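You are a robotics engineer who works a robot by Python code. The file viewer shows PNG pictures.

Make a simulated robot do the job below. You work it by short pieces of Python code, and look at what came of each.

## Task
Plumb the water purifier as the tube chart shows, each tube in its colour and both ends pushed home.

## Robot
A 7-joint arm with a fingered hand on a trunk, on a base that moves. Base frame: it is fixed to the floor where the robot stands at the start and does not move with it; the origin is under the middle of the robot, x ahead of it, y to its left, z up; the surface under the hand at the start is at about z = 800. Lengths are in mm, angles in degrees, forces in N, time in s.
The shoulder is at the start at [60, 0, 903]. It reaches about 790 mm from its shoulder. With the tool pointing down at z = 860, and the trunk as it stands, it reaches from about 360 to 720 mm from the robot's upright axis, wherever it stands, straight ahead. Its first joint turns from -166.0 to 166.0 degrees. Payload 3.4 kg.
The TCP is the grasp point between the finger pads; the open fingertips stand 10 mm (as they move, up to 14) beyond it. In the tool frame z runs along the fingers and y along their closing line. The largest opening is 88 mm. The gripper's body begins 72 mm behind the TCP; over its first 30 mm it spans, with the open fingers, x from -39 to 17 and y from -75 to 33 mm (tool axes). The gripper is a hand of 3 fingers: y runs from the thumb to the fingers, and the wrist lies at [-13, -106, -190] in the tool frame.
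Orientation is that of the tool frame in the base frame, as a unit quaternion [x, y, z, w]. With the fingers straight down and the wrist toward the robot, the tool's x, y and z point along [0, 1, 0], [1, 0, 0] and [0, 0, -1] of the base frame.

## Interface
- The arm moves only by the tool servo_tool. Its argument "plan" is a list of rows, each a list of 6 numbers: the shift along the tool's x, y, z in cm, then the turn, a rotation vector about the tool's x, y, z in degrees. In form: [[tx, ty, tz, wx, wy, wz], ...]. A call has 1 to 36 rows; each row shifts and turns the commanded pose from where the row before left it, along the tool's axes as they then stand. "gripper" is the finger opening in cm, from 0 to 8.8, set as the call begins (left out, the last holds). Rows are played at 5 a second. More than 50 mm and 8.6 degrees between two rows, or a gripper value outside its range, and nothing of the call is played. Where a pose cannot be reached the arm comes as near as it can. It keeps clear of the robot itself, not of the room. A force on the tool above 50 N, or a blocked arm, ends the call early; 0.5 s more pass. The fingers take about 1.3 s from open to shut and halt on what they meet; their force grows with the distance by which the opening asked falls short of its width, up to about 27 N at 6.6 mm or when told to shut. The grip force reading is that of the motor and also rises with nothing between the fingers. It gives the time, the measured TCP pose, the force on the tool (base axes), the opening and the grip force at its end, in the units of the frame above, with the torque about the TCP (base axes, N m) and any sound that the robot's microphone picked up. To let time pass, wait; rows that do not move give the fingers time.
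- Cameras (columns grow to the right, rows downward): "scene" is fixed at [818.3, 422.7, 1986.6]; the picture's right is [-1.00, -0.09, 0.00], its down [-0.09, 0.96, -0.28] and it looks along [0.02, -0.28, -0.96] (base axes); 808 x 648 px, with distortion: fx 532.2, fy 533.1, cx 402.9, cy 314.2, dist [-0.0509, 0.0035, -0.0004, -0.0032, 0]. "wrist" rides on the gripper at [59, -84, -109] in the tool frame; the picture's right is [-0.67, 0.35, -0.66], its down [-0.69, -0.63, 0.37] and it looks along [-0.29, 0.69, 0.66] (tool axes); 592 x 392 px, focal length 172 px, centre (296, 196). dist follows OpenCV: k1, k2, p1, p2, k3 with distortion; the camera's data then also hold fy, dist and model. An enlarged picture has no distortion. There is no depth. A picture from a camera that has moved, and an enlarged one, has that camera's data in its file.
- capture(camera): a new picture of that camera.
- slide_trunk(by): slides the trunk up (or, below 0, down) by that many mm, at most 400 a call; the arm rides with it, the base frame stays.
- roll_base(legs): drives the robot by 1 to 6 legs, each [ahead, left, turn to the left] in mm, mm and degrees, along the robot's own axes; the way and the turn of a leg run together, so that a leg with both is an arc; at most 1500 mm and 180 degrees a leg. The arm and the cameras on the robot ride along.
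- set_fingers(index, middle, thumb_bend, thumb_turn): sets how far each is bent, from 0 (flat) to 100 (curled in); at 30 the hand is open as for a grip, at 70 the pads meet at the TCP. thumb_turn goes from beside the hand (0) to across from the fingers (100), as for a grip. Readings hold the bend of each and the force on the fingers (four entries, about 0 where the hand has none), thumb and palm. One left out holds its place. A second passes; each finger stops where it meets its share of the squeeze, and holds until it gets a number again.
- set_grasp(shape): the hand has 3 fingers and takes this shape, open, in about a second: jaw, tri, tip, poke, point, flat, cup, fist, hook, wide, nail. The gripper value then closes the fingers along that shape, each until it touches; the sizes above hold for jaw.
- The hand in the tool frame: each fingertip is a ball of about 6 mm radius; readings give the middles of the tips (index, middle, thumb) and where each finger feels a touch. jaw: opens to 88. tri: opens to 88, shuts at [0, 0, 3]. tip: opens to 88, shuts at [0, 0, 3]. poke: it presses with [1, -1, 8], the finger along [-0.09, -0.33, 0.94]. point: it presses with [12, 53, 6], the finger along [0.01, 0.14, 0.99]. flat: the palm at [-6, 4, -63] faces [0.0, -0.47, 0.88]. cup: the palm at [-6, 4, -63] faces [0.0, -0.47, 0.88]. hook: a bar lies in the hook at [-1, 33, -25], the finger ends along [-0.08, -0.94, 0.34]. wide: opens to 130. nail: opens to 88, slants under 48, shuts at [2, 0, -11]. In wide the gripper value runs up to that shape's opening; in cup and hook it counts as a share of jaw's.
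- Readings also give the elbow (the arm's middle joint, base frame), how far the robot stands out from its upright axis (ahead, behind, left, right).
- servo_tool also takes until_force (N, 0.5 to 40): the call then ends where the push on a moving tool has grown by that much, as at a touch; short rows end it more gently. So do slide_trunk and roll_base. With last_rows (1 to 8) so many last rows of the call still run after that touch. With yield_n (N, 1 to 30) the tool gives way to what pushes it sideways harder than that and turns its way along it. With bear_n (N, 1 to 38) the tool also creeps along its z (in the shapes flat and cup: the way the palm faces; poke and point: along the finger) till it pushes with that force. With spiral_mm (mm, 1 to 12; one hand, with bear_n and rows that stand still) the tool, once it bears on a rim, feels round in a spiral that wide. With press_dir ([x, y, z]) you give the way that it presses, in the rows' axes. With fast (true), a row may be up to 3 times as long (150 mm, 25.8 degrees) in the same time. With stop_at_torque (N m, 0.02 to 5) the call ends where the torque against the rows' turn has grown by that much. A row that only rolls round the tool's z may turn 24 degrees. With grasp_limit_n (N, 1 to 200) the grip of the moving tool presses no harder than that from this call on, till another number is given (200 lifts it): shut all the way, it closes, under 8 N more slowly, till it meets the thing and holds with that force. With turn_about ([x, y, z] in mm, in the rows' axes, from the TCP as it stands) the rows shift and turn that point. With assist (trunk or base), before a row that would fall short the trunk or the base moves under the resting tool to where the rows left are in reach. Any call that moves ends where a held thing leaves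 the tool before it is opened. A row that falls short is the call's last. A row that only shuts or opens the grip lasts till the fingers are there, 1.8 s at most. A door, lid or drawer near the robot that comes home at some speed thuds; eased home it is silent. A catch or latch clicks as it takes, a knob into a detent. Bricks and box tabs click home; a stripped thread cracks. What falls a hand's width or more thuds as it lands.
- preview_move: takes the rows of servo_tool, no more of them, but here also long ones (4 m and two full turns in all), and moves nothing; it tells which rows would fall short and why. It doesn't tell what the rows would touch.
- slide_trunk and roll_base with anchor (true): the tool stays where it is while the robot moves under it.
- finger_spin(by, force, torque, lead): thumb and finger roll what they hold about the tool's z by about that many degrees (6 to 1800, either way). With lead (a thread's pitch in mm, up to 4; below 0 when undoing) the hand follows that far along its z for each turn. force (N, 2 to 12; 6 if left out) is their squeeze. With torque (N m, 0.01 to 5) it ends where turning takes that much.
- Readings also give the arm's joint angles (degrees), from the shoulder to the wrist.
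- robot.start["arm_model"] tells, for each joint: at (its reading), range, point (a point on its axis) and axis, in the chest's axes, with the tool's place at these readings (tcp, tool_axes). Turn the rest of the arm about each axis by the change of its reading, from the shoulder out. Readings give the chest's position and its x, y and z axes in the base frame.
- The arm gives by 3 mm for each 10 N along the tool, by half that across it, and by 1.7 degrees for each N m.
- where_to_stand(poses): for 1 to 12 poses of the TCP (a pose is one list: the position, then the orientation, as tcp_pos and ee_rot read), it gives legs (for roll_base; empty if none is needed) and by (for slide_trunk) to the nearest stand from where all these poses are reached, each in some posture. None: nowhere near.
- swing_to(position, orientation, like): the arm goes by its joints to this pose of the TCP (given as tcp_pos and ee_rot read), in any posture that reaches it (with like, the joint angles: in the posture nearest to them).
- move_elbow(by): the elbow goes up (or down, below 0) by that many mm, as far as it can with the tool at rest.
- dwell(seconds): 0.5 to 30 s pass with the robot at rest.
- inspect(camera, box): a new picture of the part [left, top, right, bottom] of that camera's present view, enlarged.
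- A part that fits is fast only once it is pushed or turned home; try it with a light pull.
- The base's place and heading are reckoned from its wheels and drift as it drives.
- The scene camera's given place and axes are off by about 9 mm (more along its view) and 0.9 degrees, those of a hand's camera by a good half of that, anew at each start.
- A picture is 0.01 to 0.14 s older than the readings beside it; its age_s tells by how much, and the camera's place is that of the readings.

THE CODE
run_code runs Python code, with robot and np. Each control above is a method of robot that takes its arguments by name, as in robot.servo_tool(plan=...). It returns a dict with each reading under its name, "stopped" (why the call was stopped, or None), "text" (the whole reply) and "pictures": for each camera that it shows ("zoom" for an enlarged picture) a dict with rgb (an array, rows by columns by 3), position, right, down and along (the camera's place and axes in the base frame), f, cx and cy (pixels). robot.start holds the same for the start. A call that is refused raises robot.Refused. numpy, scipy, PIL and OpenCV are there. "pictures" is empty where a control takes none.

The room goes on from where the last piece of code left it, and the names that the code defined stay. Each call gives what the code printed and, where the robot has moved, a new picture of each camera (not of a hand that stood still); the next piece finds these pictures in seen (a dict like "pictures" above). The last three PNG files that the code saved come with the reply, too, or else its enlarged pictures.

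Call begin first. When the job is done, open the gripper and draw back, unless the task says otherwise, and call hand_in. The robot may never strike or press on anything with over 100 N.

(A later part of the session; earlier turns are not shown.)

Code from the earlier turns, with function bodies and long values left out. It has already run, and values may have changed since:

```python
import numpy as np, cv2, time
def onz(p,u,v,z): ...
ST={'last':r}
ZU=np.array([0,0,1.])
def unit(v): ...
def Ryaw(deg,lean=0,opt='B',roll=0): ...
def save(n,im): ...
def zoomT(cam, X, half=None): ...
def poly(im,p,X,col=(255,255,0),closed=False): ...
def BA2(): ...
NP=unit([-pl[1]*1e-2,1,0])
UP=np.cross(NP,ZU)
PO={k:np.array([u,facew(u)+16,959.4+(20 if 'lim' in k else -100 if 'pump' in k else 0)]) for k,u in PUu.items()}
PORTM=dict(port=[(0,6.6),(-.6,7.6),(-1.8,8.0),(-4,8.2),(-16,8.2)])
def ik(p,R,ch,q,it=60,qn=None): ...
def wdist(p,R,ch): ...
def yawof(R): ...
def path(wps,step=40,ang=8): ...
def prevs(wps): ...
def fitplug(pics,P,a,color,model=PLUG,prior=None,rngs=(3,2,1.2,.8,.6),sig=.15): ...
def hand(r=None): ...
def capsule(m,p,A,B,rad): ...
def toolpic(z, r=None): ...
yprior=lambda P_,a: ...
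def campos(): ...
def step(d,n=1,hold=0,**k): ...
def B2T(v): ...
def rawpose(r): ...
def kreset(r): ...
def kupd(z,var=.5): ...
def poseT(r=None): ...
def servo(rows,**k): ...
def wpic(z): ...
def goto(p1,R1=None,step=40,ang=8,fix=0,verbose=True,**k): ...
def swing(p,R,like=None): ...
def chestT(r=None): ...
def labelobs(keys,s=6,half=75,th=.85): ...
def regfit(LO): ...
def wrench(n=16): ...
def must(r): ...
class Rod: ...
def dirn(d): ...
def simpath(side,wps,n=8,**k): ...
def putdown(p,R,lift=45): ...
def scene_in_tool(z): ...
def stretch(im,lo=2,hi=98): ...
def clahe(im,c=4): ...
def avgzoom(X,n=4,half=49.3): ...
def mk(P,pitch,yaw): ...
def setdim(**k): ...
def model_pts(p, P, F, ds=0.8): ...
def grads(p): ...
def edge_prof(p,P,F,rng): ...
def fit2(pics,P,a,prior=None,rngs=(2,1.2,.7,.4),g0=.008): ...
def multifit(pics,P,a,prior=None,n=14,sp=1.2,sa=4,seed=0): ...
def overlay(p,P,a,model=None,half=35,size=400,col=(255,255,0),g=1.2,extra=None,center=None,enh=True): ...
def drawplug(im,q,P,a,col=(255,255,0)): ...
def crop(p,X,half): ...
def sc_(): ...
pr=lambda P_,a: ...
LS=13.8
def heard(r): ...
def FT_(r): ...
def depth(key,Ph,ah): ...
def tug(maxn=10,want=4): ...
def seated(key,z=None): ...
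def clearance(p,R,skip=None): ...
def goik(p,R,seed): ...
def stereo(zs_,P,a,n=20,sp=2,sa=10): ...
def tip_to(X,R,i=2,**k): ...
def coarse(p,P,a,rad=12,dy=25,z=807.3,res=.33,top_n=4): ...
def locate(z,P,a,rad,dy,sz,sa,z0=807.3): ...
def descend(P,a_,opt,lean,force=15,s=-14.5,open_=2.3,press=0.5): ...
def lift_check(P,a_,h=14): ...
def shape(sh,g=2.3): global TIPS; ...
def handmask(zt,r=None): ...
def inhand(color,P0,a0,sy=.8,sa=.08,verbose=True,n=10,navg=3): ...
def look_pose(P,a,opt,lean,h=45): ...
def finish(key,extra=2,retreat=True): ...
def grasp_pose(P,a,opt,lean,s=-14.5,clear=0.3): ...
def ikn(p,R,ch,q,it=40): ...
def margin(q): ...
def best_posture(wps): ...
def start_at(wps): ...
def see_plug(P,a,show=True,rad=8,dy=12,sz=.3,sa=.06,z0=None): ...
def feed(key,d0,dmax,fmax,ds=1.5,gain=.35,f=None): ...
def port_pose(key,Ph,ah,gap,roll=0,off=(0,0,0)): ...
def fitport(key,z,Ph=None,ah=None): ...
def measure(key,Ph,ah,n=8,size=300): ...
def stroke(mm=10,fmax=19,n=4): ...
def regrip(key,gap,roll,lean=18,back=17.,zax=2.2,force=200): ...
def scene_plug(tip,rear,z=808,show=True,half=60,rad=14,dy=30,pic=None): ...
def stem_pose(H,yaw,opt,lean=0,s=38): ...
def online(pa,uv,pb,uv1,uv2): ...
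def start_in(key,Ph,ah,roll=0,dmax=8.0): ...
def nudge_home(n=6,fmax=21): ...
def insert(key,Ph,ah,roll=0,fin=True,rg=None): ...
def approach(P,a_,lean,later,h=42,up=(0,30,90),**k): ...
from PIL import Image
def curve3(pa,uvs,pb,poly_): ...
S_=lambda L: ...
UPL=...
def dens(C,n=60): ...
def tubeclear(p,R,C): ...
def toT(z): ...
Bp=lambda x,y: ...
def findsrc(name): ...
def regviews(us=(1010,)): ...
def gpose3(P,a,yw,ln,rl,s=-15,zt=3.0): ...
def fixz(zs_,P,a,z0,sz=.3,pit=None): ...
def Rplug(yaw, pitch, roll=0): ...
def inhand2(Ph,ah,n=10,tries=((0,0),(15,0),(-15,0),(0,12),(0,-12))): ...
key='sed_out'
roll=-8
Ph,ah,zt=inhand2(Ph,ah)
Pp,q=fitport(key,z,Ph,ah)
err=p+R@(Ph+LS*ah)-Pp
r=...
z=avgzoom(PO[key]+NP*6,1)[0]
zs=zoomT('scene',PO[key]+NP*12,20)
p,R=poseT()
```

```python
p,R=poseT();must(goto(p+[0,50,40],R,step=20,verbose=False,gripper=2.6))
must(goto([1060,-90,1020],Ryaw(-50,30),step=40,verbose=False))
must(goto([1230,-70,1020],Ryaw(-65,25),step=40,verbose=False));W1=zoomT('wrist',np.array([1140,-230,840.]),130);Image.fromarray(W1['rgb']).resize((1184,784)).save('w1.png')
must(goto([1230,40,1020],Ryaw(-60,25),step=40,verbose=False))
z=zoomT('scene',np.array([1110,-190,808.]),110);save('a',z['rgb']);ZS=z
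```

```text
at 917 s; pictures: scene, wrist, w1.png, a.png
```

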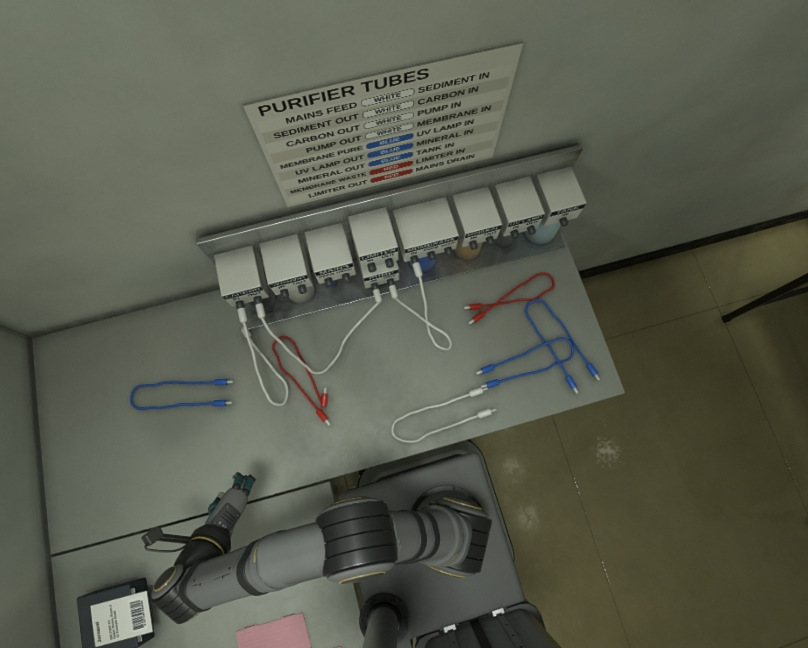

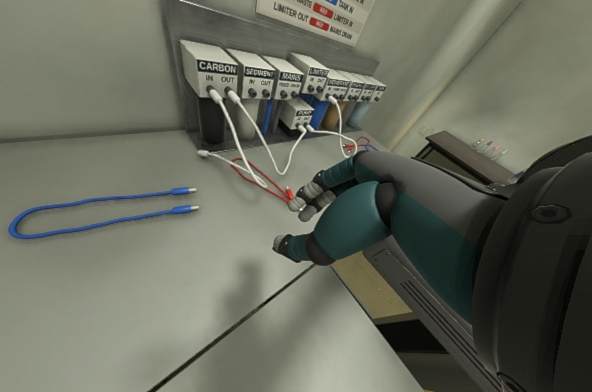

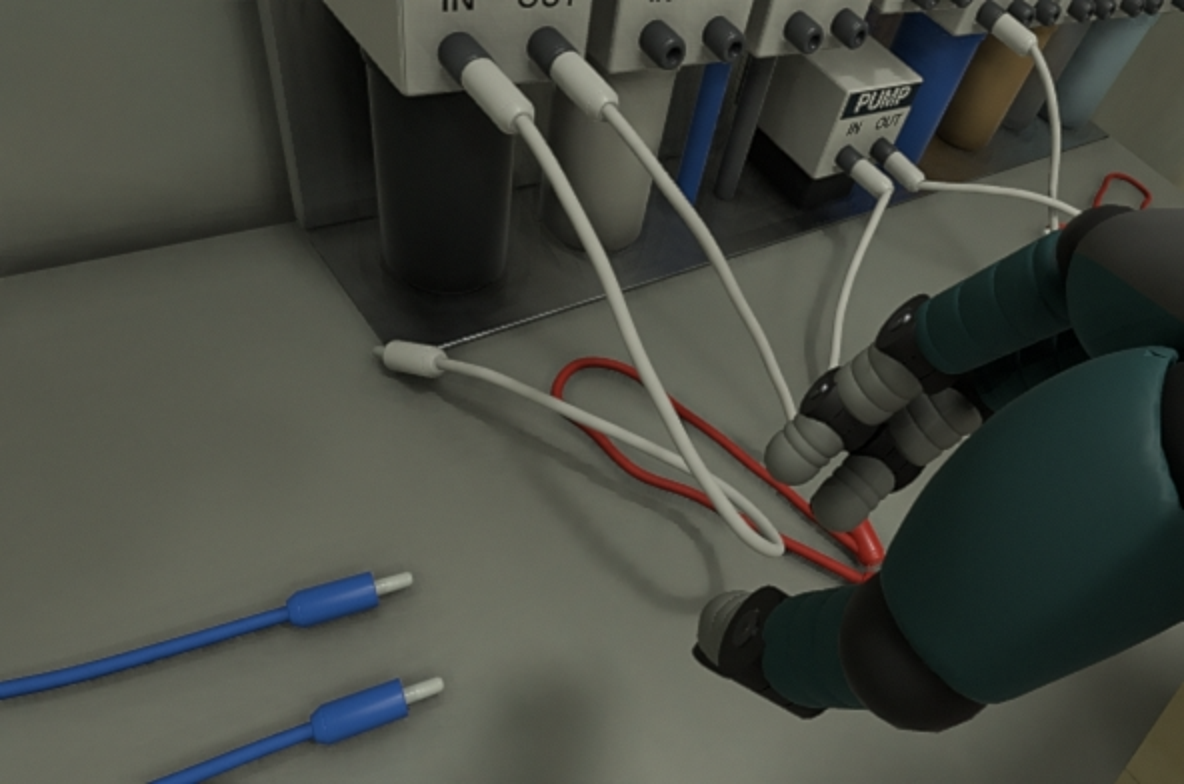

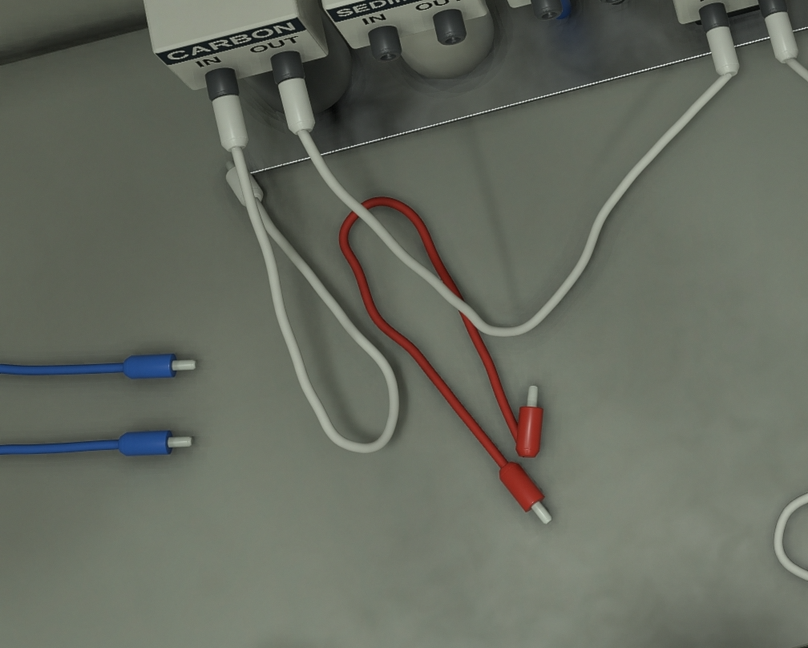

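```python
Q1=online(W1,(385/2,356/2),ZS,(229,165),(262,210));Q2=online(W1,(442/2,362/2),ZS,(229,165),(262,210));print(Q1,Q2)
a=unit(Q1-Q2);P=Q1;print(a)
must(goto([1235,-110,960],Ryaw(-50,20),step=40,verbose=False))
r=robot.slide_trunk(by=-60);kreset(r)
must(goto([1215,-190,880],Ryaw(-25,15),step=20,verbose=False));z1=avgzoom(P-8*a,2,55)[0]
must(goto([1250,-215,870],Ryaw(-45,30),step=20,verbose=False));z2=avgzoom(P-8*a,2,55)[0]
P1,a1=stereo([z1,z2],P,a,sp=3)
save('a',np.hstack([overlay(z,P1,a1,size=300)[0] for z in (z1,z2)]));print(chestT()[0])
```

```text
[1197.07 -319.56  803.75] [1183.18 -289.46  822.87]
[ 0.36 -0.79 -0.5 ]
stereo [1192.66 -316.99  805.52] yaw -66.1 pitch -27.2 score 0.46
[ 870.85  278.91 1044.44]
at 923 s; pictures: scene, wrist, a.png
```

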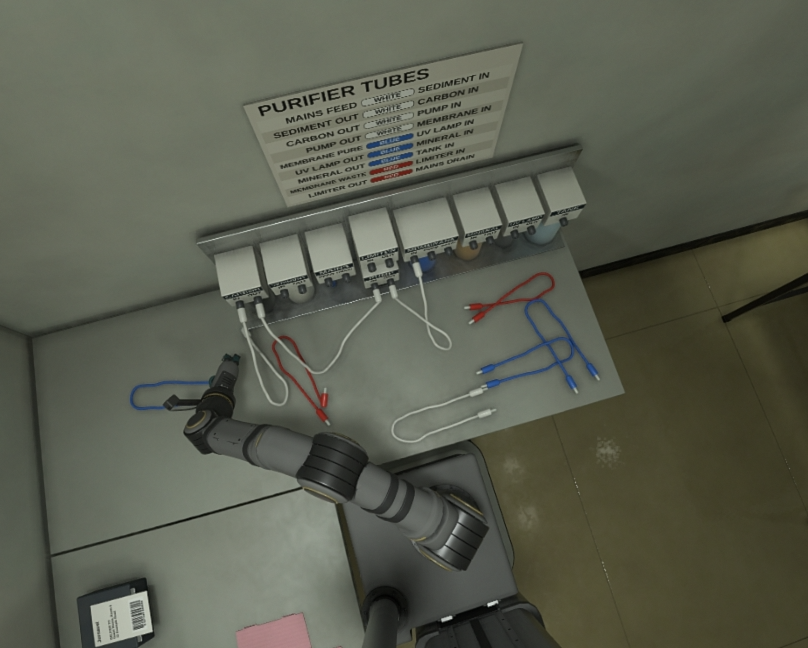

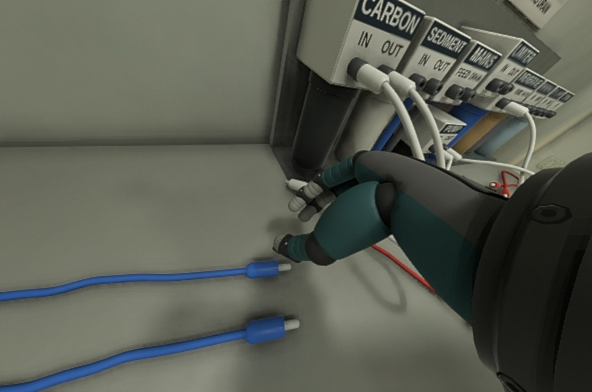

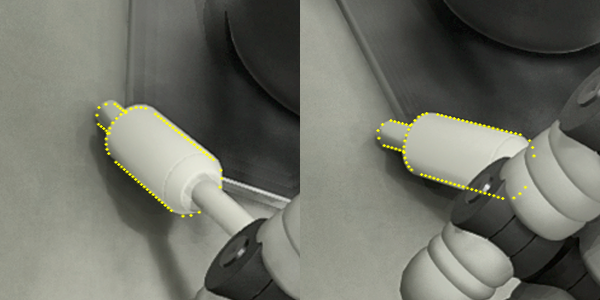

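```python
z2['mask']=handmask(toolpic(dict(z2)))['mask']
P,a=fixz([z1,z2],P1+[1.5,3,4],a1,809.3)
ch=chestT();ch=(ch[0]-[0,0,70],ch[1])
UPL2=UPL+np.array([[0,0,0],[-2,0,0],[-5,0,0],[-12,0,0],[-20,0,0]])
for yw in (-50,-40,-30):
  for ln in (8,14):
    for rl in (0,-15,-30):
        p,R=gpose3(P,a,yw,ln,rl,zt=2);print(yw,ln,rl,'%.0f'%wdist(p,R,ch),clearance(p,R)[:2],tubeclear(p,R,UPL2),(p+R@[62,-91,-116]).round(),(p+np.array([[5,21,3.5],[-9,21,3.5],[0,-21,2]])@R.T)[:,2].round(1))
```

```text
fit [1193.93 -312.9   809.76] yaw -78.2 pitch -33.5 score 0.42
-50 8 0 677 [(-4.1, 'cans', 2), (2.0, 'cans', 5)] (63.7, 10) [1331. -325.  897.] [813.7 819.7 817.2]
-50 8 -15 661 [(11.1, 'cans', 3), (11.8, 'cans', 0)] (65.6, 10) [1344. -295.  874.] [818.2 824.3 812.6]
-50 8 -30 642 [(8.7, 'table', 6), (16.9, 'table', 7)] (72.8, 10) [1348. -266.  845.] [822.5 828.7 808.4]
-50 14 0 658 [(-9.5, 'cans', 4), (-2.2, 'cans', 2)] (56.9, 12) [1325. -319.  908.] [814.3 819.  817.4]
-50 14 -15 642 [(12.4, 'cans', 0), (12.7, 'cans', 5)] (58.7, 10) [1339. -287.  885.] [818.8 823.6 812.8]
-50 14 -30 623 [(9.3, 'table', 6), (17.7, 'cans', 3)] (66.0, 10) [1343. -258.  855.] [823.  828.1 808.6]
-40 8 0 658 [(0.4, 'cans', 5), (5.5, 'cans', 3)] (63.0, 12) [1333. -301.  897.] [813.7 819.7 817.2]
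-40 8 -15 634 [(9.8, 'cans', 3), (13.6, 'table', 6)] (65.1, 10) [1340. -268.  874.] [818.2 824.3 812.6]
-40 8 -30 610 [(8.7, 'table', 6), (16.9, 'table', 7)] (70.7, 10) [1339. -240.  845.] [822.5 828.7 808.4]
-40 14 0 639 [(-3.2, 'cans', 2), (3.9, 'cans', 5)] (55.1, 12) [1326. -295.  908.] [814.3 819.  817.4]
-40 14 -15 616 [(11.5, 'cans', 3), (14.2, 'table', 6)] (58.1, 10) [1334. -262.  885.] [818.8 823.6 812.8]
-40 14 -30 591 [(9.3, 'table', 6), (18.1, 'table', 7)] (63.6, 10) [1334. -232.  855.] [823.  828.1 808.6]
-30 8 0 637 [(-0.3, 'cans', 5), (3.5, 'cans', 3)] (61.1, 12) [1331. -276.  897.] [813.7 819.7 817.2]
-30 8 -15 607 [(9.1, 'cans', 3), (13.6, 'table', 6)] (64.3, 10) [1332. -243.  874.] [818.2 824.3 812.6]
-30 8 -30 578 [(8.7, 'table', 6), (16.9, 'table', 7)] (68.0, 10) [1326. -215.  845.] [822.5 828.7 808.4]
-30 14 0 619 [(2.3, 'cans', 5), (5.1, 'cans', 3)] (51.7, 14) [1323. -272.  908.] [814.3 819.  817.4]
-30 14 -15 589 [(10.4, 'cans', 3), (14.2, 'table', 6)] (57.4, 10) [1325. -238.  885.] [818.8 823.6 812.8]
-30 14 -30 559 [(9.3, 'table', 6), (18.1, 'table', 7)] (59.1, 14) [1320. -209.  855.] [823.  828.1 808.6]
at 923 s; pictures: none, as the robot has not moved
```

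```python
P=np.array([1194,-314,809.4]);a=unit([np.cos(np.radians(-66)),np.sin(np.radians(-66)),-np.tan(np.radians(29))])
ch=chestT()
for yw,ln,rl in ((-45,48,-10),(-50,50,-10),(-45,44,-12),(-52,54,-10),(-40,40,-15)):
    g=gpose3(P,a,yw,ln,rl,zt=2);print(yw,ln,rl,round(wdist(*g,ch)),tubeclear(*g,UPL2),clearance(*g)[:2])
gp=gpose3(P,a,-46,47,-11,zt=2)
w=[(gp[0]+[20,45,40],gp[1]),(gp[0]+[0,22,30],gp[1]),(gp[0]+[0,0,20],gp[1]),gp];print(prevs(w),[tubeclear(*x,UPL2) for x in w])
must(goto(*w[0],step=20,verbose=False,gripper=3.0));z1=avgzoom(P-8*a,2,55)[0]
must(goto(*w[1],step=10,fix=1));z2=avgzoom(P-8*a,2,55)[0]
for z in (z1,z2):z['mask']=handmask(toolpic(dict(z)))['mask']
P1,a1=fixz([z2],P,a,809.4,pit=-29)
save('a',np.hstack([overlay(z,P1,a1,size=300)[0] for z in (z1,z2)]))
```

```text
-45 48 -10 515 (-1.0, 14) [(11.7, 'cans', 2), (15.2, 'cans', 0)]
-50 50 -10 520 (4.2, 14) [(13.8, 'cans', 2), (15.6, 'table', 6)]
-45 44 -12 525 (7.0, 14) [(10.9, 'cans', 2), (14.9, 'cans', 0)]
-52 54 -10 513 (1.8, 14) [(15.4, 'table', 6), (16.0, 'cans', 2)]
-40 40 -15 523 (7.5, 14) [(9.8, 'cans', 2), (14.1, 'table', 6)]
every row is in reach [(5.6, 10), (6.8, 12), (5.3, 14), (2.9, 14)]
goto [1190.03 -280.79  848.94] err [ 0.1  -0.25 -0.2 ] 0.2 deg stop None F [-0.28  0.11 -0.6 ] q [-36.6, 55.3, 12.8, 73.0, 105.1, -56.3, -44.3] elb [1020.   38. 1166.]
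fit [1195.15 -312.18  810.21] yaw -68.8 pitch -28.5 score 0.86
at 926 s; pictures: scene, wrist, a.png
```

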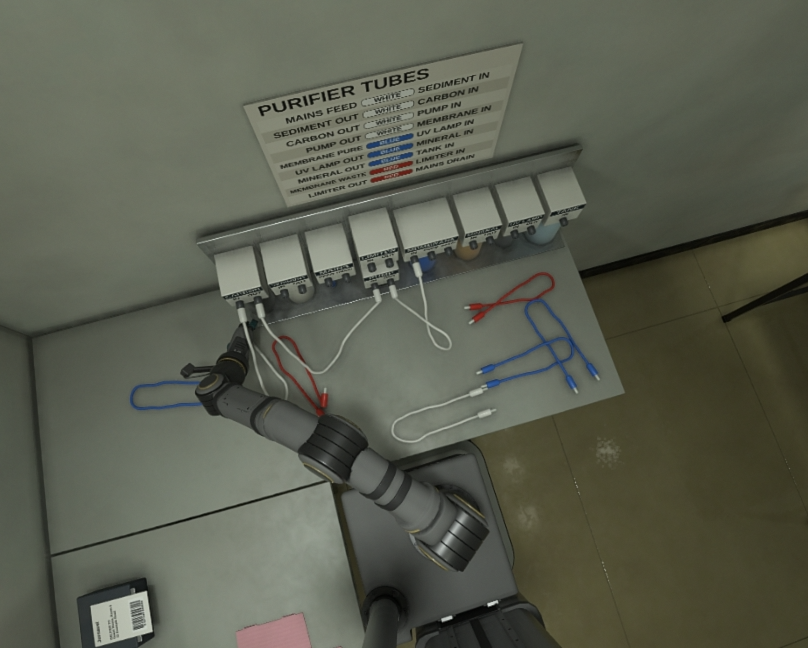

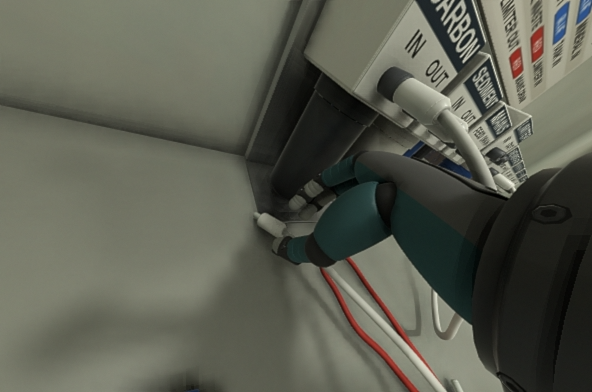

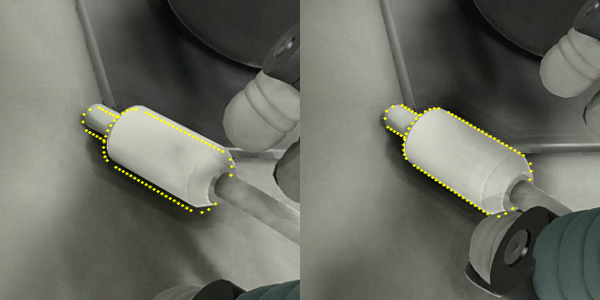

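```python
P,a=P1-[.4,.4,.6],a1
gp=gpose3(P,a,-50,38,-15,s=-16,zt=1.5);print(wdist(*gp,ch),tubeclear(*gp,UPL2),clearance(*gp)[:2],prevs([(gp[0]+[0,0,20],gp[1]),gp]))
must(goto(gp[0]+[0,3,22],gp[1],step=10,ang=5,verbose=False,fix=1))
r=goto(*gp,step=5,until_force=3,verbose=False);r=goto(*gp,step=2,until_force=3)
print(r['finger forces'],r.get('touch'))
servo([[0]*6]*3,gripper=0,grasp_limit_n=7);hand()
p,R=poseT();Ph,ah=mk([11,0,10],38,0)
must(goto(p+[0,22,0],R,step=5,verbose=False))
Ph,ah,zt=inhand2(Ph,ah);save('ih',overlay(zt,Ph,ah,half=26,size=400)[0]);hand();p,R=poseT();print(p,p+R@Ph)
```

```text
550.370698405945 (27.9, 14) [(13.2, 'cans', 2), (14.1, 'table', 6)] every row is in reach
goto [1191.2  -300.36  819.19] err [-0.03 -0.    0.2 ] 0.2 deg stop None F [-0.2  -0.24 -0.2 ] q [-39.0, 71.5, 13.6, 48.5, 109.0, -68.3, -58.8] elb [1039.   28. 1094.]
[0.1, 0.1, 0.0, 0.0, 0.0, 0.0] None
w 7.4 ff 7.0 [5.6, 2.2, 0.0, 0.1, 7.1, 0.1] tips [[6.0, 10.3, 3.4], [-8.3, 8.4, 4.8], [0.6, -13.7, 2.2]] touch [[5.4, 7.0, 5.0], [-8.0, 5.0, 3.0], [-1.5, -9.3, 2.9]] F [-0.43 -1.12  1.7 ] stop None []
inhand P [10.58 -0.44 12.76] pitch 34.5 yaw 8.8 tip [21.76  1.66 20.57] y0 -2.3 score 0.94 axis [ 0.49 -0.78 -0.39]
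w 7.5 ff 6.8 [5.2, 2.4, 0.1, 0.1, 7.1, 0.1] tips [[4.5, 9.3, 3.3], [-9.3, 8.5, 3.4], [0.6, -13.7, 2.2]] touch [[5.0, 5.8, 6.3], [-8.0, 5.4, 2.0], [-0.9, -9.3, 3.5]] F [-0.09 -0.5   0.4 ] stop None []
[1191.84 -277.99  819.31] [1199.58 -287.93  808.54]
at 933 s; pictures: scene, wrist, ih.png
```

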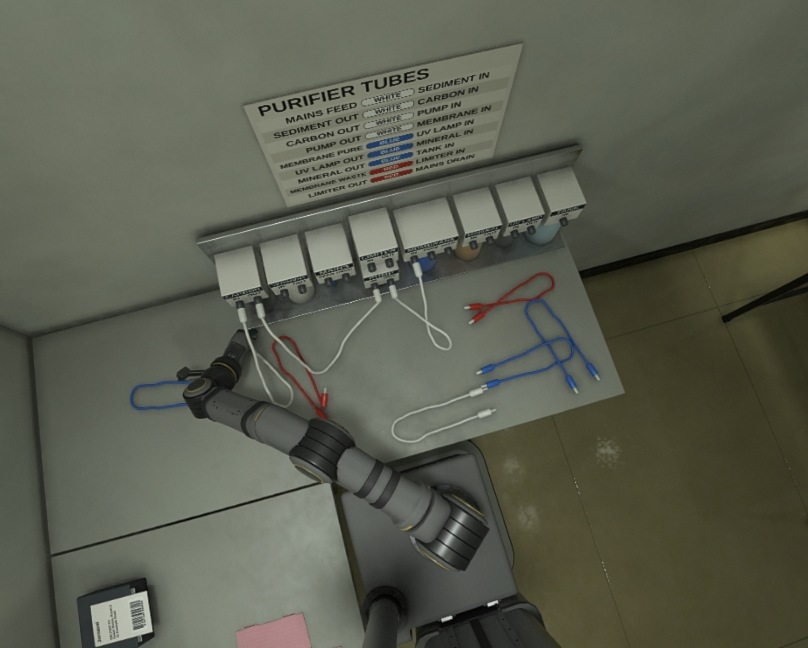

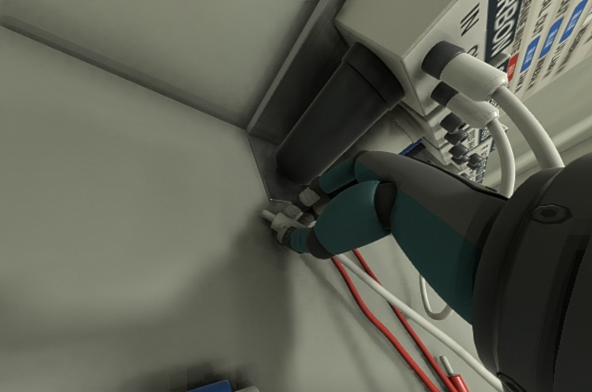

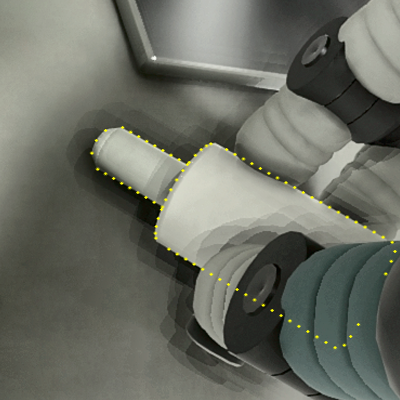

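```python
aa=dirn(-50);Pf=np.array([1203,-268,808.]);gp=grasp_pose(Pf,aa,'B',7)
print(wdist(*gp,ch),tubeclear(*gp,UPL2),clearance(*gp)[:2],prevs([gp]))
must(goto(gp[0]+[0,0,4],gp[1],step=4,ang=3,verbose=False))
r=goto(gp[0]+[0,0,-2],gp[1],step=1.2,until_force=5);hand()
Ph,ah,zt=inhand2(*mk([13,-1,4],8,3));save('ih',overlay(zt,Ph,ah,half=26,size=400)[0]);p,R=poseT();print(p,p+R@Ph)
```

```text
542.3350522215854 (28.6, 14) [(10.3, 'table', 6), (10.8, 'table', 1)] every row is in reach
goto [1194.9  -258.27  816.91] err [ 0.09 -0.26  7.68] 0.5 deg stop stopped in row 5: the force on the tool changed by as much as was asked; the commanded pose now lies on the row's line, as far along as the tool got F [-0.37 -1.25  3.8 ] q [-36.1, 67.4, 19.9, 53.0, 117.5, -72.5, -56.5] elb [1034.   24. 1114.]
w 7.8 ff 7.5 [7.1, 2.1, 0.1, 0.1, 7.3, 0.1] tips [[4.5, 9.3, 3.3], [-8.6, 8.6, 4.4], [0.0, -13.0, 2.0]] touch [[5.1, 4.2, 5.0], [-9.2, 5.0, 3.5], [-1.4, -8.6, 3.2]] F [-0.37 -1.25  3.8 ] stop stopped in row 5: the force on the tool changed by as much as was asked; the commanded pose now lies on the row's line, as far along as the tool got []
inhand P [11.89 -1.5  10.49] pitch 24.1 yaw 5.3 tip [24.42 -0.23 16.12] y0 -2.0 score 0.95 axis [ 0.53 -0.8  -0.29]
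[1194.79 -258.67  817.27] [1204.05 -268.    808.28]
at 937 s; pictures: scene, wrist, ih.png
```

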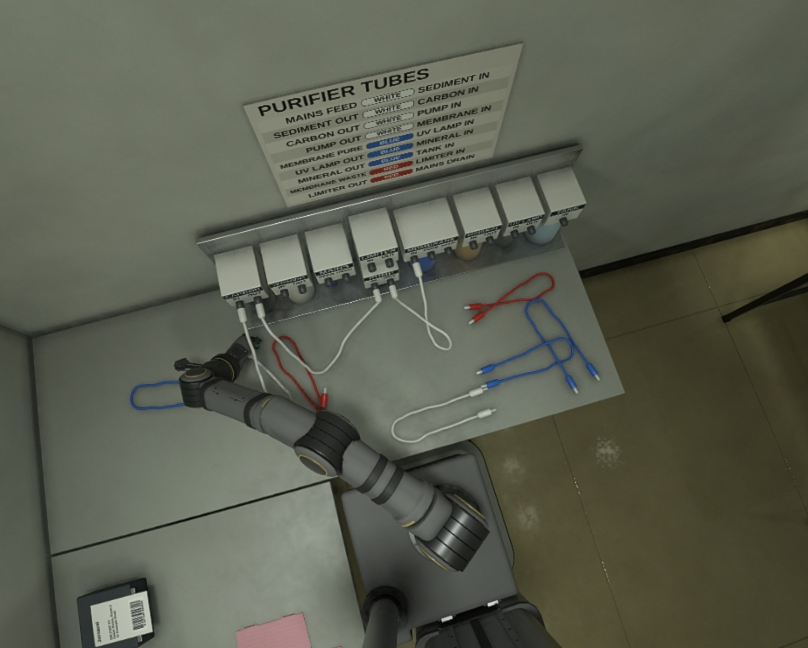

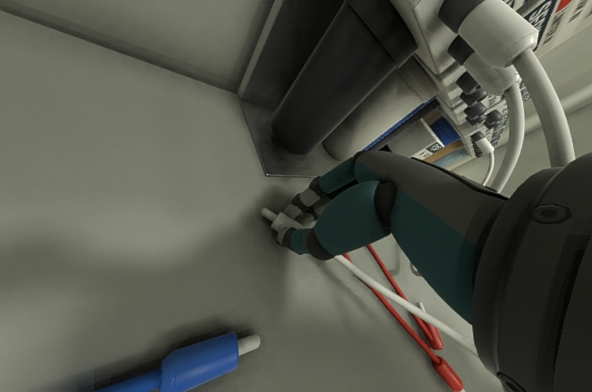

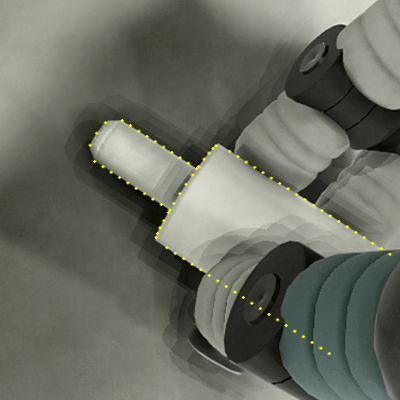

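```python
servo([[0]*6],gripper=0,grasp_limit_n=4);hand()
for i in range(5):
    r=step([0,0,-1.5],1,2);f=FT_(r);p=poseT()[0];print(round(p[2],1),f,r['finger forces'],r['gripper_width'])
    if p[2]<gp[0][2]-.3 or f[2]>7:break
Ph,ah,zt=inhand2(*mk([13,-1,5],10,3));save('ih',overlay(zt,Ph,ah,half=26,size=400)[0]);p,R=poseT();print(p,p+R@Ph);hand()
```

```text
w 7.8 ff 4.7 [5.4, 1.8, 0.1, 0.0, 5.5, 0.0] tips [[4.5, 9.3, 3.3], [-9.7, 8.4, 3.7], [0.0, -13.8, 1.7]] touch [[5.1, 4.5, 5.9], [-8.9, 4.1, 3.4], [-1.9, -9.5, 2.9]] F [-1.12 -0.96  3.1 ] stop None []
815.8 [-1.29  0.08  4.72] [5.6, 1.5, 0.0, 0.1, 5.1, 0.0] 6.5
814.6 [-1.86 -0.19  5.85] [6.5, 1.8, 0.0, 0.0, 5.1, 0.0] 6.5
813.6 [-2.25  1.22  7.03] [6.3, 1.7, 0.0, 0.1, 5.5, 0.0] 6.9
inhand P [11.94 -1.8   8.56] pitch 18.5 yaw 6.6 tip [24.93 -0.2  12.95] y0 -2.6 score 0.94 axis [ 0.53 -0.82 -0.19]
[1194.19 -258.16  813.7 ] [1203.67 -267.06  806.63]
w 6.9 ff 3.8 [6.3, 1.7, 0.0, 0.1, 5.5, 0.0] tips [[4.8, 9.2, 3.7], [-9.7, 8.4, 3.7], [-1.6, -14.1, 3.1]] touch [[5.1, 4.6, 5.6], [-9.7, 3.9, 2.5], [-0.8, -10.8, 3.4]] F [-2.57  0.56  7.7 ] stop None []
at 940 s; pictures: scene, wrist, ih.png
```

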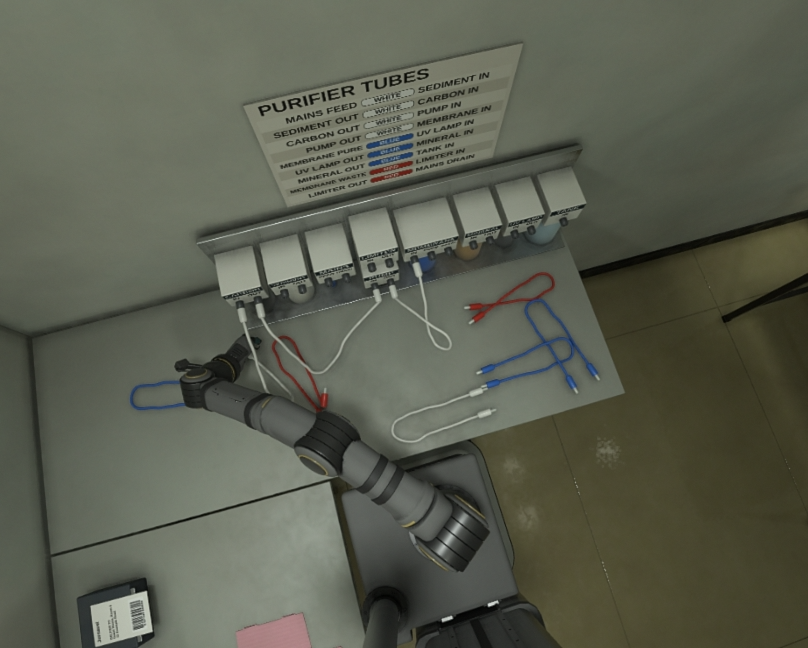

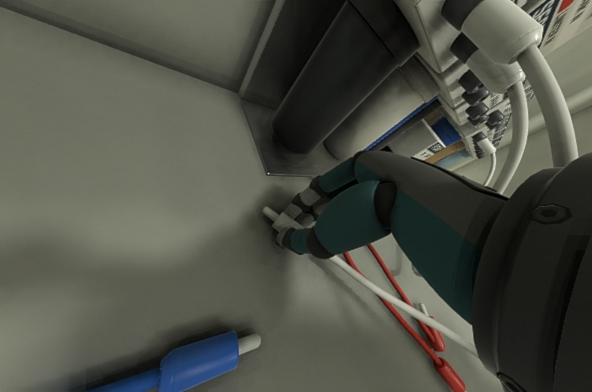

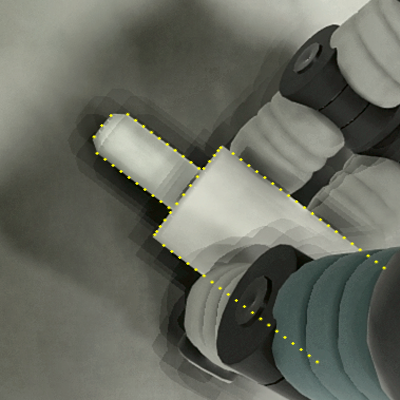

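```python
servo([[0]*6]*2,gripper=0,grasp_limit_n=1.2);hand()
for i in range(4):
    r=step([0,0,-1.2],1,2);f=FT_(r);p=poseT()[0];print(round(p[2],1),f,r['finger forces'],r['gripper_width'])
    if p[2]<gp[0][2]-.3 or f[2]>11:break
Ph,ah,zt=inhand2(*mk([13,-1,5],10,3));save('ih',overlay(zt,Ph,ah,half=26,size=400)[0]);p,R=poseT();print(p,p+R@Ph);hand()
```

```text
w 8.4 ff 1.5 [1.9, 0.9, 0.0, 0.0, 2.6, 0.0] tips [[4.5, 10.0, 4.3], [-9.5, 8.6, 4.0], [0.3, -13.7, 3.5]] touch [[5.8, 4.8, 4.2], [-7.1, 4.4, 3.0], [-1.7, -9.6, 3.4]] F [-0.19 -0.78  0.6 ] stop None []
811.3 [ 0.19 -0.13  2.92] [0.0, 0.1, 0.0, 0.0, 0.0, 0.0] 5.1
810.5 [-0.14 -0.56  2.31] [0.0, 2.6, 0.1, 0.1, 0.0, 0.0] 5.1
inhand P [ 8.58 -1.75  5.56] pitch 12.5 yaw 4.1 tip [22.02 -0.77  8.55] y0 -2.6 score 0.35 axis [ 0.58 -0.81 -0.09]
[1194.45 -258.6   810.74] [1201.6  -264.61  806.21]
w 5.1 ff 0.8 [0.0, 2.6, 0.1, 0.1, 0.0, 0.0] tips [[5.0, 4.9, 3.1], [-9.2, 5.8, 2.8], [-0.2, -10.4, 1.9]] touch [None, [-12.6, 4.8, 9.0], None] F [-0.25 -1.19  3.7 ] stop None []
at 942 s; pictures: scene, wrist, ih.png
```

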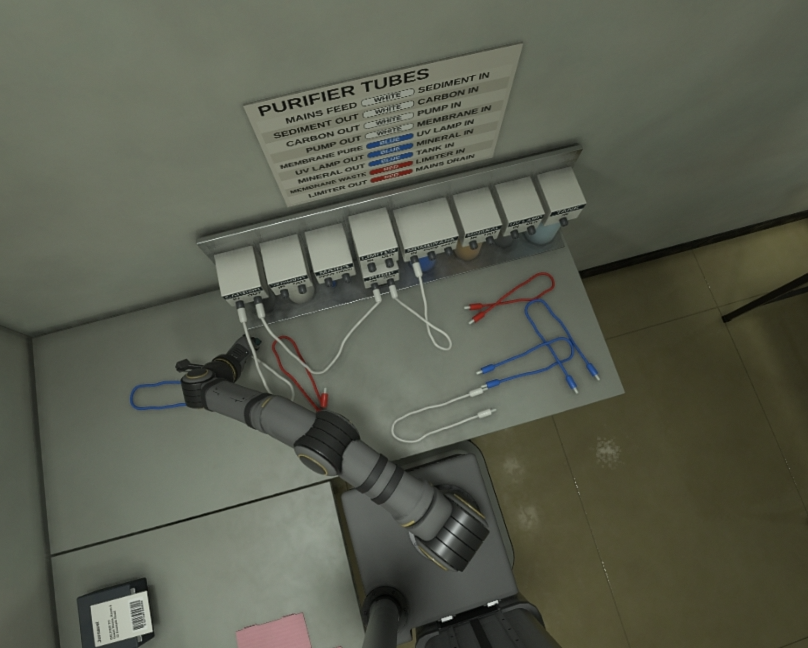

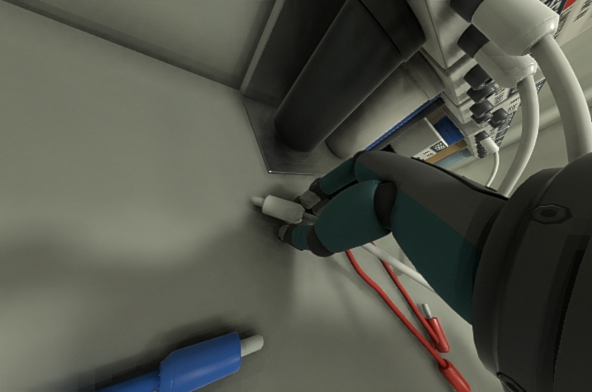

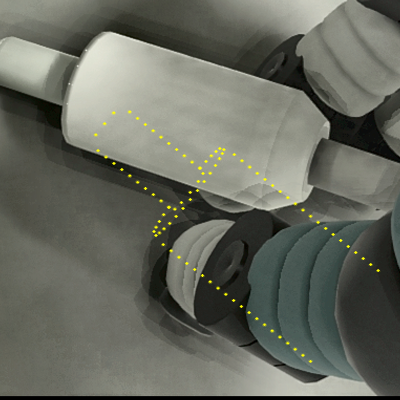

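```python
step([0,0,2.5],1,0);servo([[0]*6]*2,gripper=3.0,grasp_limit_n=16);hand()
p,R=poseT()
P=np.array([1209,-274,811.]);a=unit([np.cos(np.radians(-50)),np.sin(np.radians(-50)),-np.tan(np.radians(33))])
z2=avgzoom(P-8*a,2,55)[0];z2['mask']=handmask(toolpic(dict(z2)))['mask']
pr=lambda P_,a_:[(P_[2]+14*a_[2]-802.6)/.3]
o=multifit([crop(z2,P-8*a,60)],P,a,pr,n=40,sp=3,sa=8);P1,a1=o[:2];print(P1,np.degrees(np.arctan2(a1[1],a1[0])),np.degrees(np.arcsin(a1[2])),o[2])
save('a',overlay(z2,P1,a1,size=400)[0])
```

```text
w 29.7 ff 0.2 [0.0, 0.0, 0.0, 0.1, 0.0, 0.0] tips [[4.0, 19.7, 2.9], [-8.0, 20.7, 3.4], [0.0, -21.5, 2.9]] touch None F [ 0.55 -1.07 -0.3 ] stop None []
[1207.45 -279.82  813.79] -69.73324274548014 -53.589641338712276 0.23077613061559715
at 945 s; pictures: scene, wrist, a.png
```

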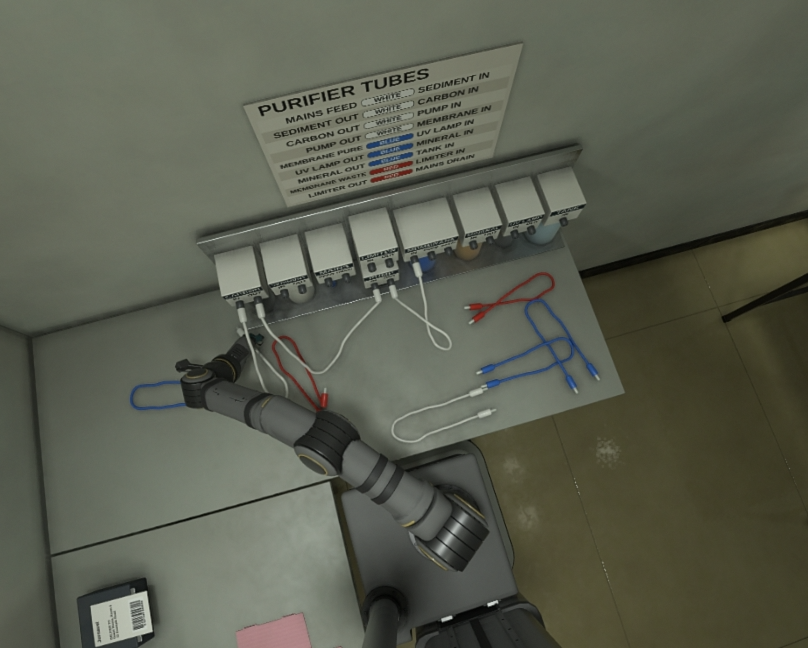

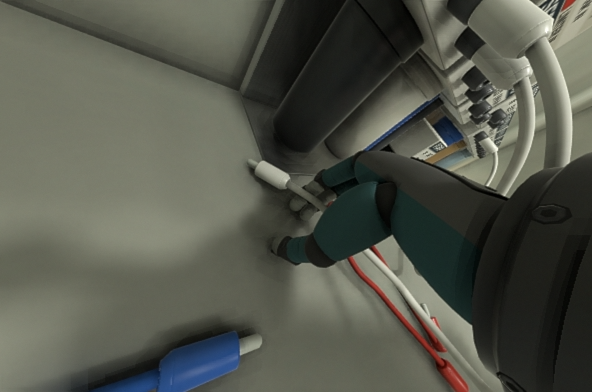

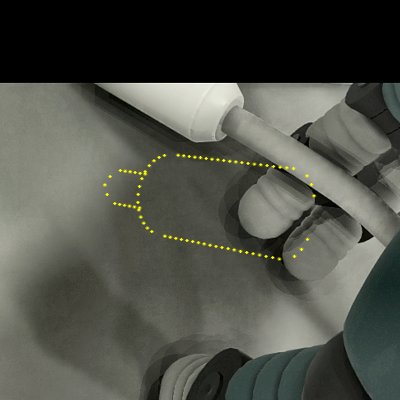

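```python
def standing(P,a,zs_=None,n=40):
    z=avgzoom(P-8*a,2,55)[0];z['mask']=handmask(toolpic(dict(z)))['mask']
    pr=lambda P_,a_:[(P_[2]+14*a_[2]-802.6)/.3,(a_[2]-a[2])/.1]
    o=multifit([crop(z,P-8*a,60)],P,a,pr,n=n,sp=3.5,sa=8);P1,a1=o[:2];ST['score']=o[2]
    print('standing',P1,'yaw %.1f pitch %.1f score %.2f'%(np.degrees(np.arctan2(a1[1],a1[0])),np.degrees(np.arcsin(a1[2])),o[2]));return P1,a1,z
p,R=poseT();must(goto(p+[-3,-3,18],R,step=6,verbose=False));must(goto([1196,-272,850],gpose3(P,a,-50,42,-12)[1],step=8,verbose=False))
c=wpic(robot.capture(camera='wrist')['pictures']['wrist'])
P=np.array([1201,-308,809.6]);a=unit([np.cos(np.radians(-64)),np.sin(np.radians(-64)),-np.tan(np.radians(29))])
P1,a1,z=standing(P,a);save('a',overlay(z,P1,a1,size=400,half=35)[0])
```

```text
standing [1204.   -312.28  807.15] yaw -64.0 pitch -19.2 score 0.24
at 947 s; pictures: scene, wrist, a.png
```

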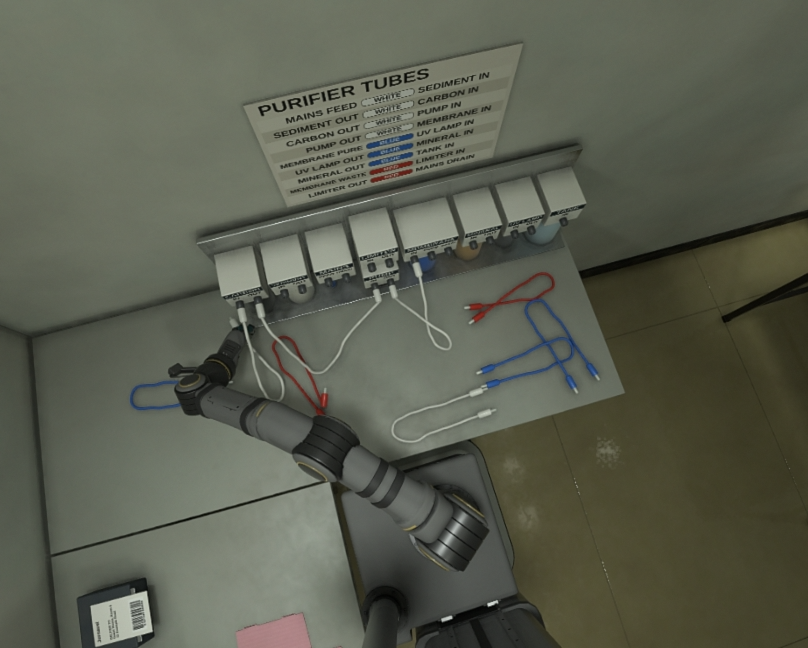

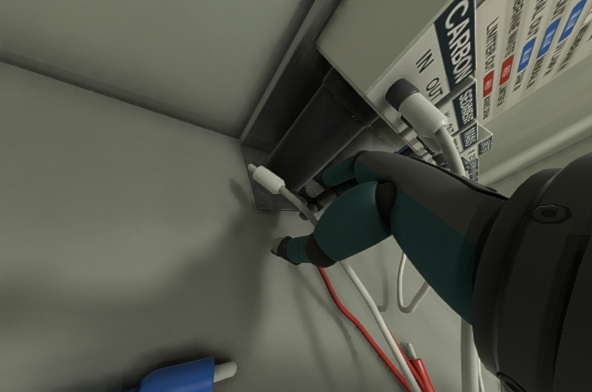

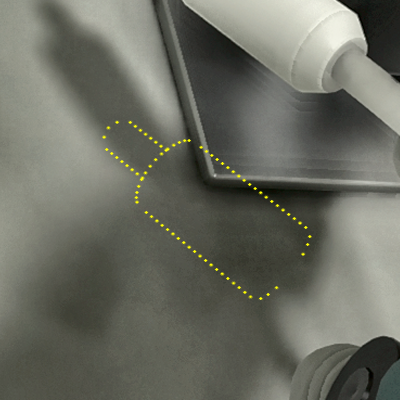

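```python
p,R=poseT();must(goto(p+[0,10,-28],R,step=8,verbose=False))
servo([[0]*6]*3,gripper=5.0)
p,R=poseT();must(goto(p+R@[0,10,0],R,step=5,verbose=False))
p,R=poseT();must(goto(p+[0,0,30],R,step=8,verbose=False));print(poseT()[0])
save('a',np.zeros((8,8,3),'u1'))
```

```text
[1189.33 -268.66  852.45]
at 952 s; pictures: scene, wrist, a.png
```

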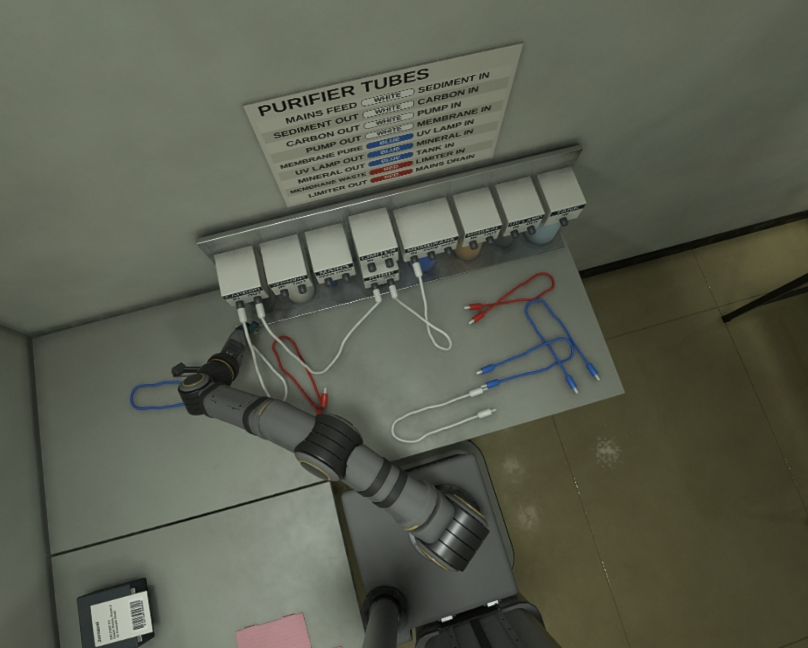

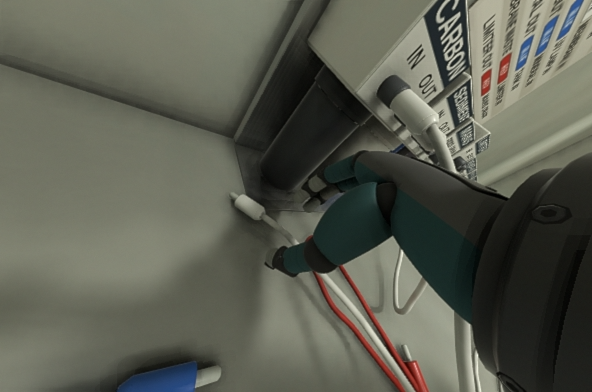

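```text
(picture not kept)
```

```python
c=wpic(robot.capture(camera='wrist')['pictures']['wrist'])
T_=onz(c,232,196,803);Q=onz(c,263,216,823);print(T_,Q);a=unit(T_-Q);P=T_-14*a
P1,a1,z=standing(P,a);save('a',overlay(z,P1,a1,size=400,half=35)[0])
ch=chestT()
yp=np.degrees(np.arctan2(a1[1],a1[0]))
for dy,ln,rl in ((15,38,-15),(20,34,-15),(20,30,-25),(20,40,-10)):
    g=gpose3(P1,a1,yp+dy,ln,rl,zt=1);print(dy,ln,rl,round(wdist(*g,ch)),tubeclear(*g,UPL2),clearance(*g)[:2])
```

```text
[1211.25 -328.52  803.  ] [1195.31 -292.93  823.  ]
standing [1206.97 -319.03  809.24] yaw -65.1 pitch -24.7 score 0.80
15 38 -15 553 (35.1, 14) [(7.9, 'cans', 2), (11.8, 'table', 6)]
20 34 -15 553 (34.1, 14) [(11.7, 'table', 6), (16.0, 'cans', 3)]
20 30 -25 558 (48.1, 14) [(8.2, 'table', 6), (17.6, 'cans', 3)]
20 40 -10 538 (19.9, 14) [(6.1, 'cans', 2), (10.9, 'cans', 4)]
at 952 s; pictures: a.png
```

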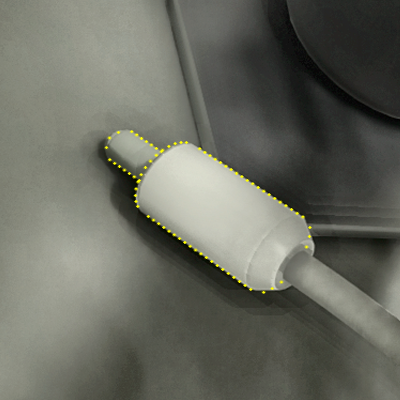

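```python
P,a=P1,a1
gp=gpose3(P,a,yp+18,35,-13,s=-16.5,zt=0.2);print(wdist(*gp,ch),(gp[0]+np.array([[5,21,3.5],[-9,21,3.5],[0,-21,2]])@gp[1].T)[:,2].round(1))
must(goto(gp[0]+[0,3,24],gp[1],step=10,ang=5,verbose=False,fix=1,gripper=2.9))
P2,a2,z=standing(P,a,n=10)
if ST['score']>.6:P,a=P2,a2
gp=gpose3(P,a,yp+18,35,-13,s=-16.5,zt=0.2)
must(goto(gp[0]+[0,0,8],gp[1],step=6,verbose=False));r=goto(*gp,step=2,until_force=3)
print(r['finger forces'],r.get('touch'))
servo([[0]*6]*3,gripper=0,grasp_limit_n=5);hand()
p,R=poseT();Ph,ah=mk([11,0,9],35,5)
must(goto(p+[-3,25,0],R,step=5,verbose=False))
Ph,ah,zt=inhand2(Ph,ah);save('ih',overlay(zt,Ph,ah,half=26,size=400)[0]);hand();p,R=poseT();print(p,p+R@Ph)
```

```text
554.6938111984432 [818.4 816.1 810.4]
standing [1207.21 -320.07  808.99] yaw -63.6 pitch -23.4 score 0.77
goto [1201.95 -307.95  815.88] err [-0.04 -0.25 -0.23] 0.4 deg stop None F [-0.64  0.57 -1.  ] q [-38.1, 73.8, 16.3, 45.0, 106.8, -67.1, -58.8] elb [1040.   24. 1087.]
[0.0, 0.0, 0.0, 0.0, 0.0, 0.0] None
w 10.2 ff 5.4 [3.9, 2.0, 0.1, 0.0, 5.0, 0.1] tips [[5.3, 10.5, 3.0], [-8.0, 8.6, 3.2], [0.3, -12.6, 2.9]] touch [[5.1, 7.8, 5.3], [-7.6, 4.5, 1.6], [-1.4, -7.9, 2.0]] F [ 0.27 -0.42  0.1 ] stop None []
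inhand P [10.07  0.48 10.37] pitch 35.4 yaw 11.9 tip [20.95  3.31 18.36] y0 -1.4 score 0.91 axis [ 0.47 -0.81 -0.36]
w 10.2 ff 5.1 [3.2, 2.2, 0.0, 0.0, 5.2, 0.0] tips [[5.3, 10.5, 3.0], [-8.0, 8.6, 3.2], [0.3, -12.6, 2.9]] touch [[4.7, 6.4, 5.2], [-6.7, 5.3, 1.7], [-1.3, -8.0, 2.9]] F [0.88 0.62 0.4 ] stop None []
[1199.09 -283.15  816.6 ] [1206.46 -292.74  808.69]
at 960 s; pictures: scene, wrist, ih.png
```

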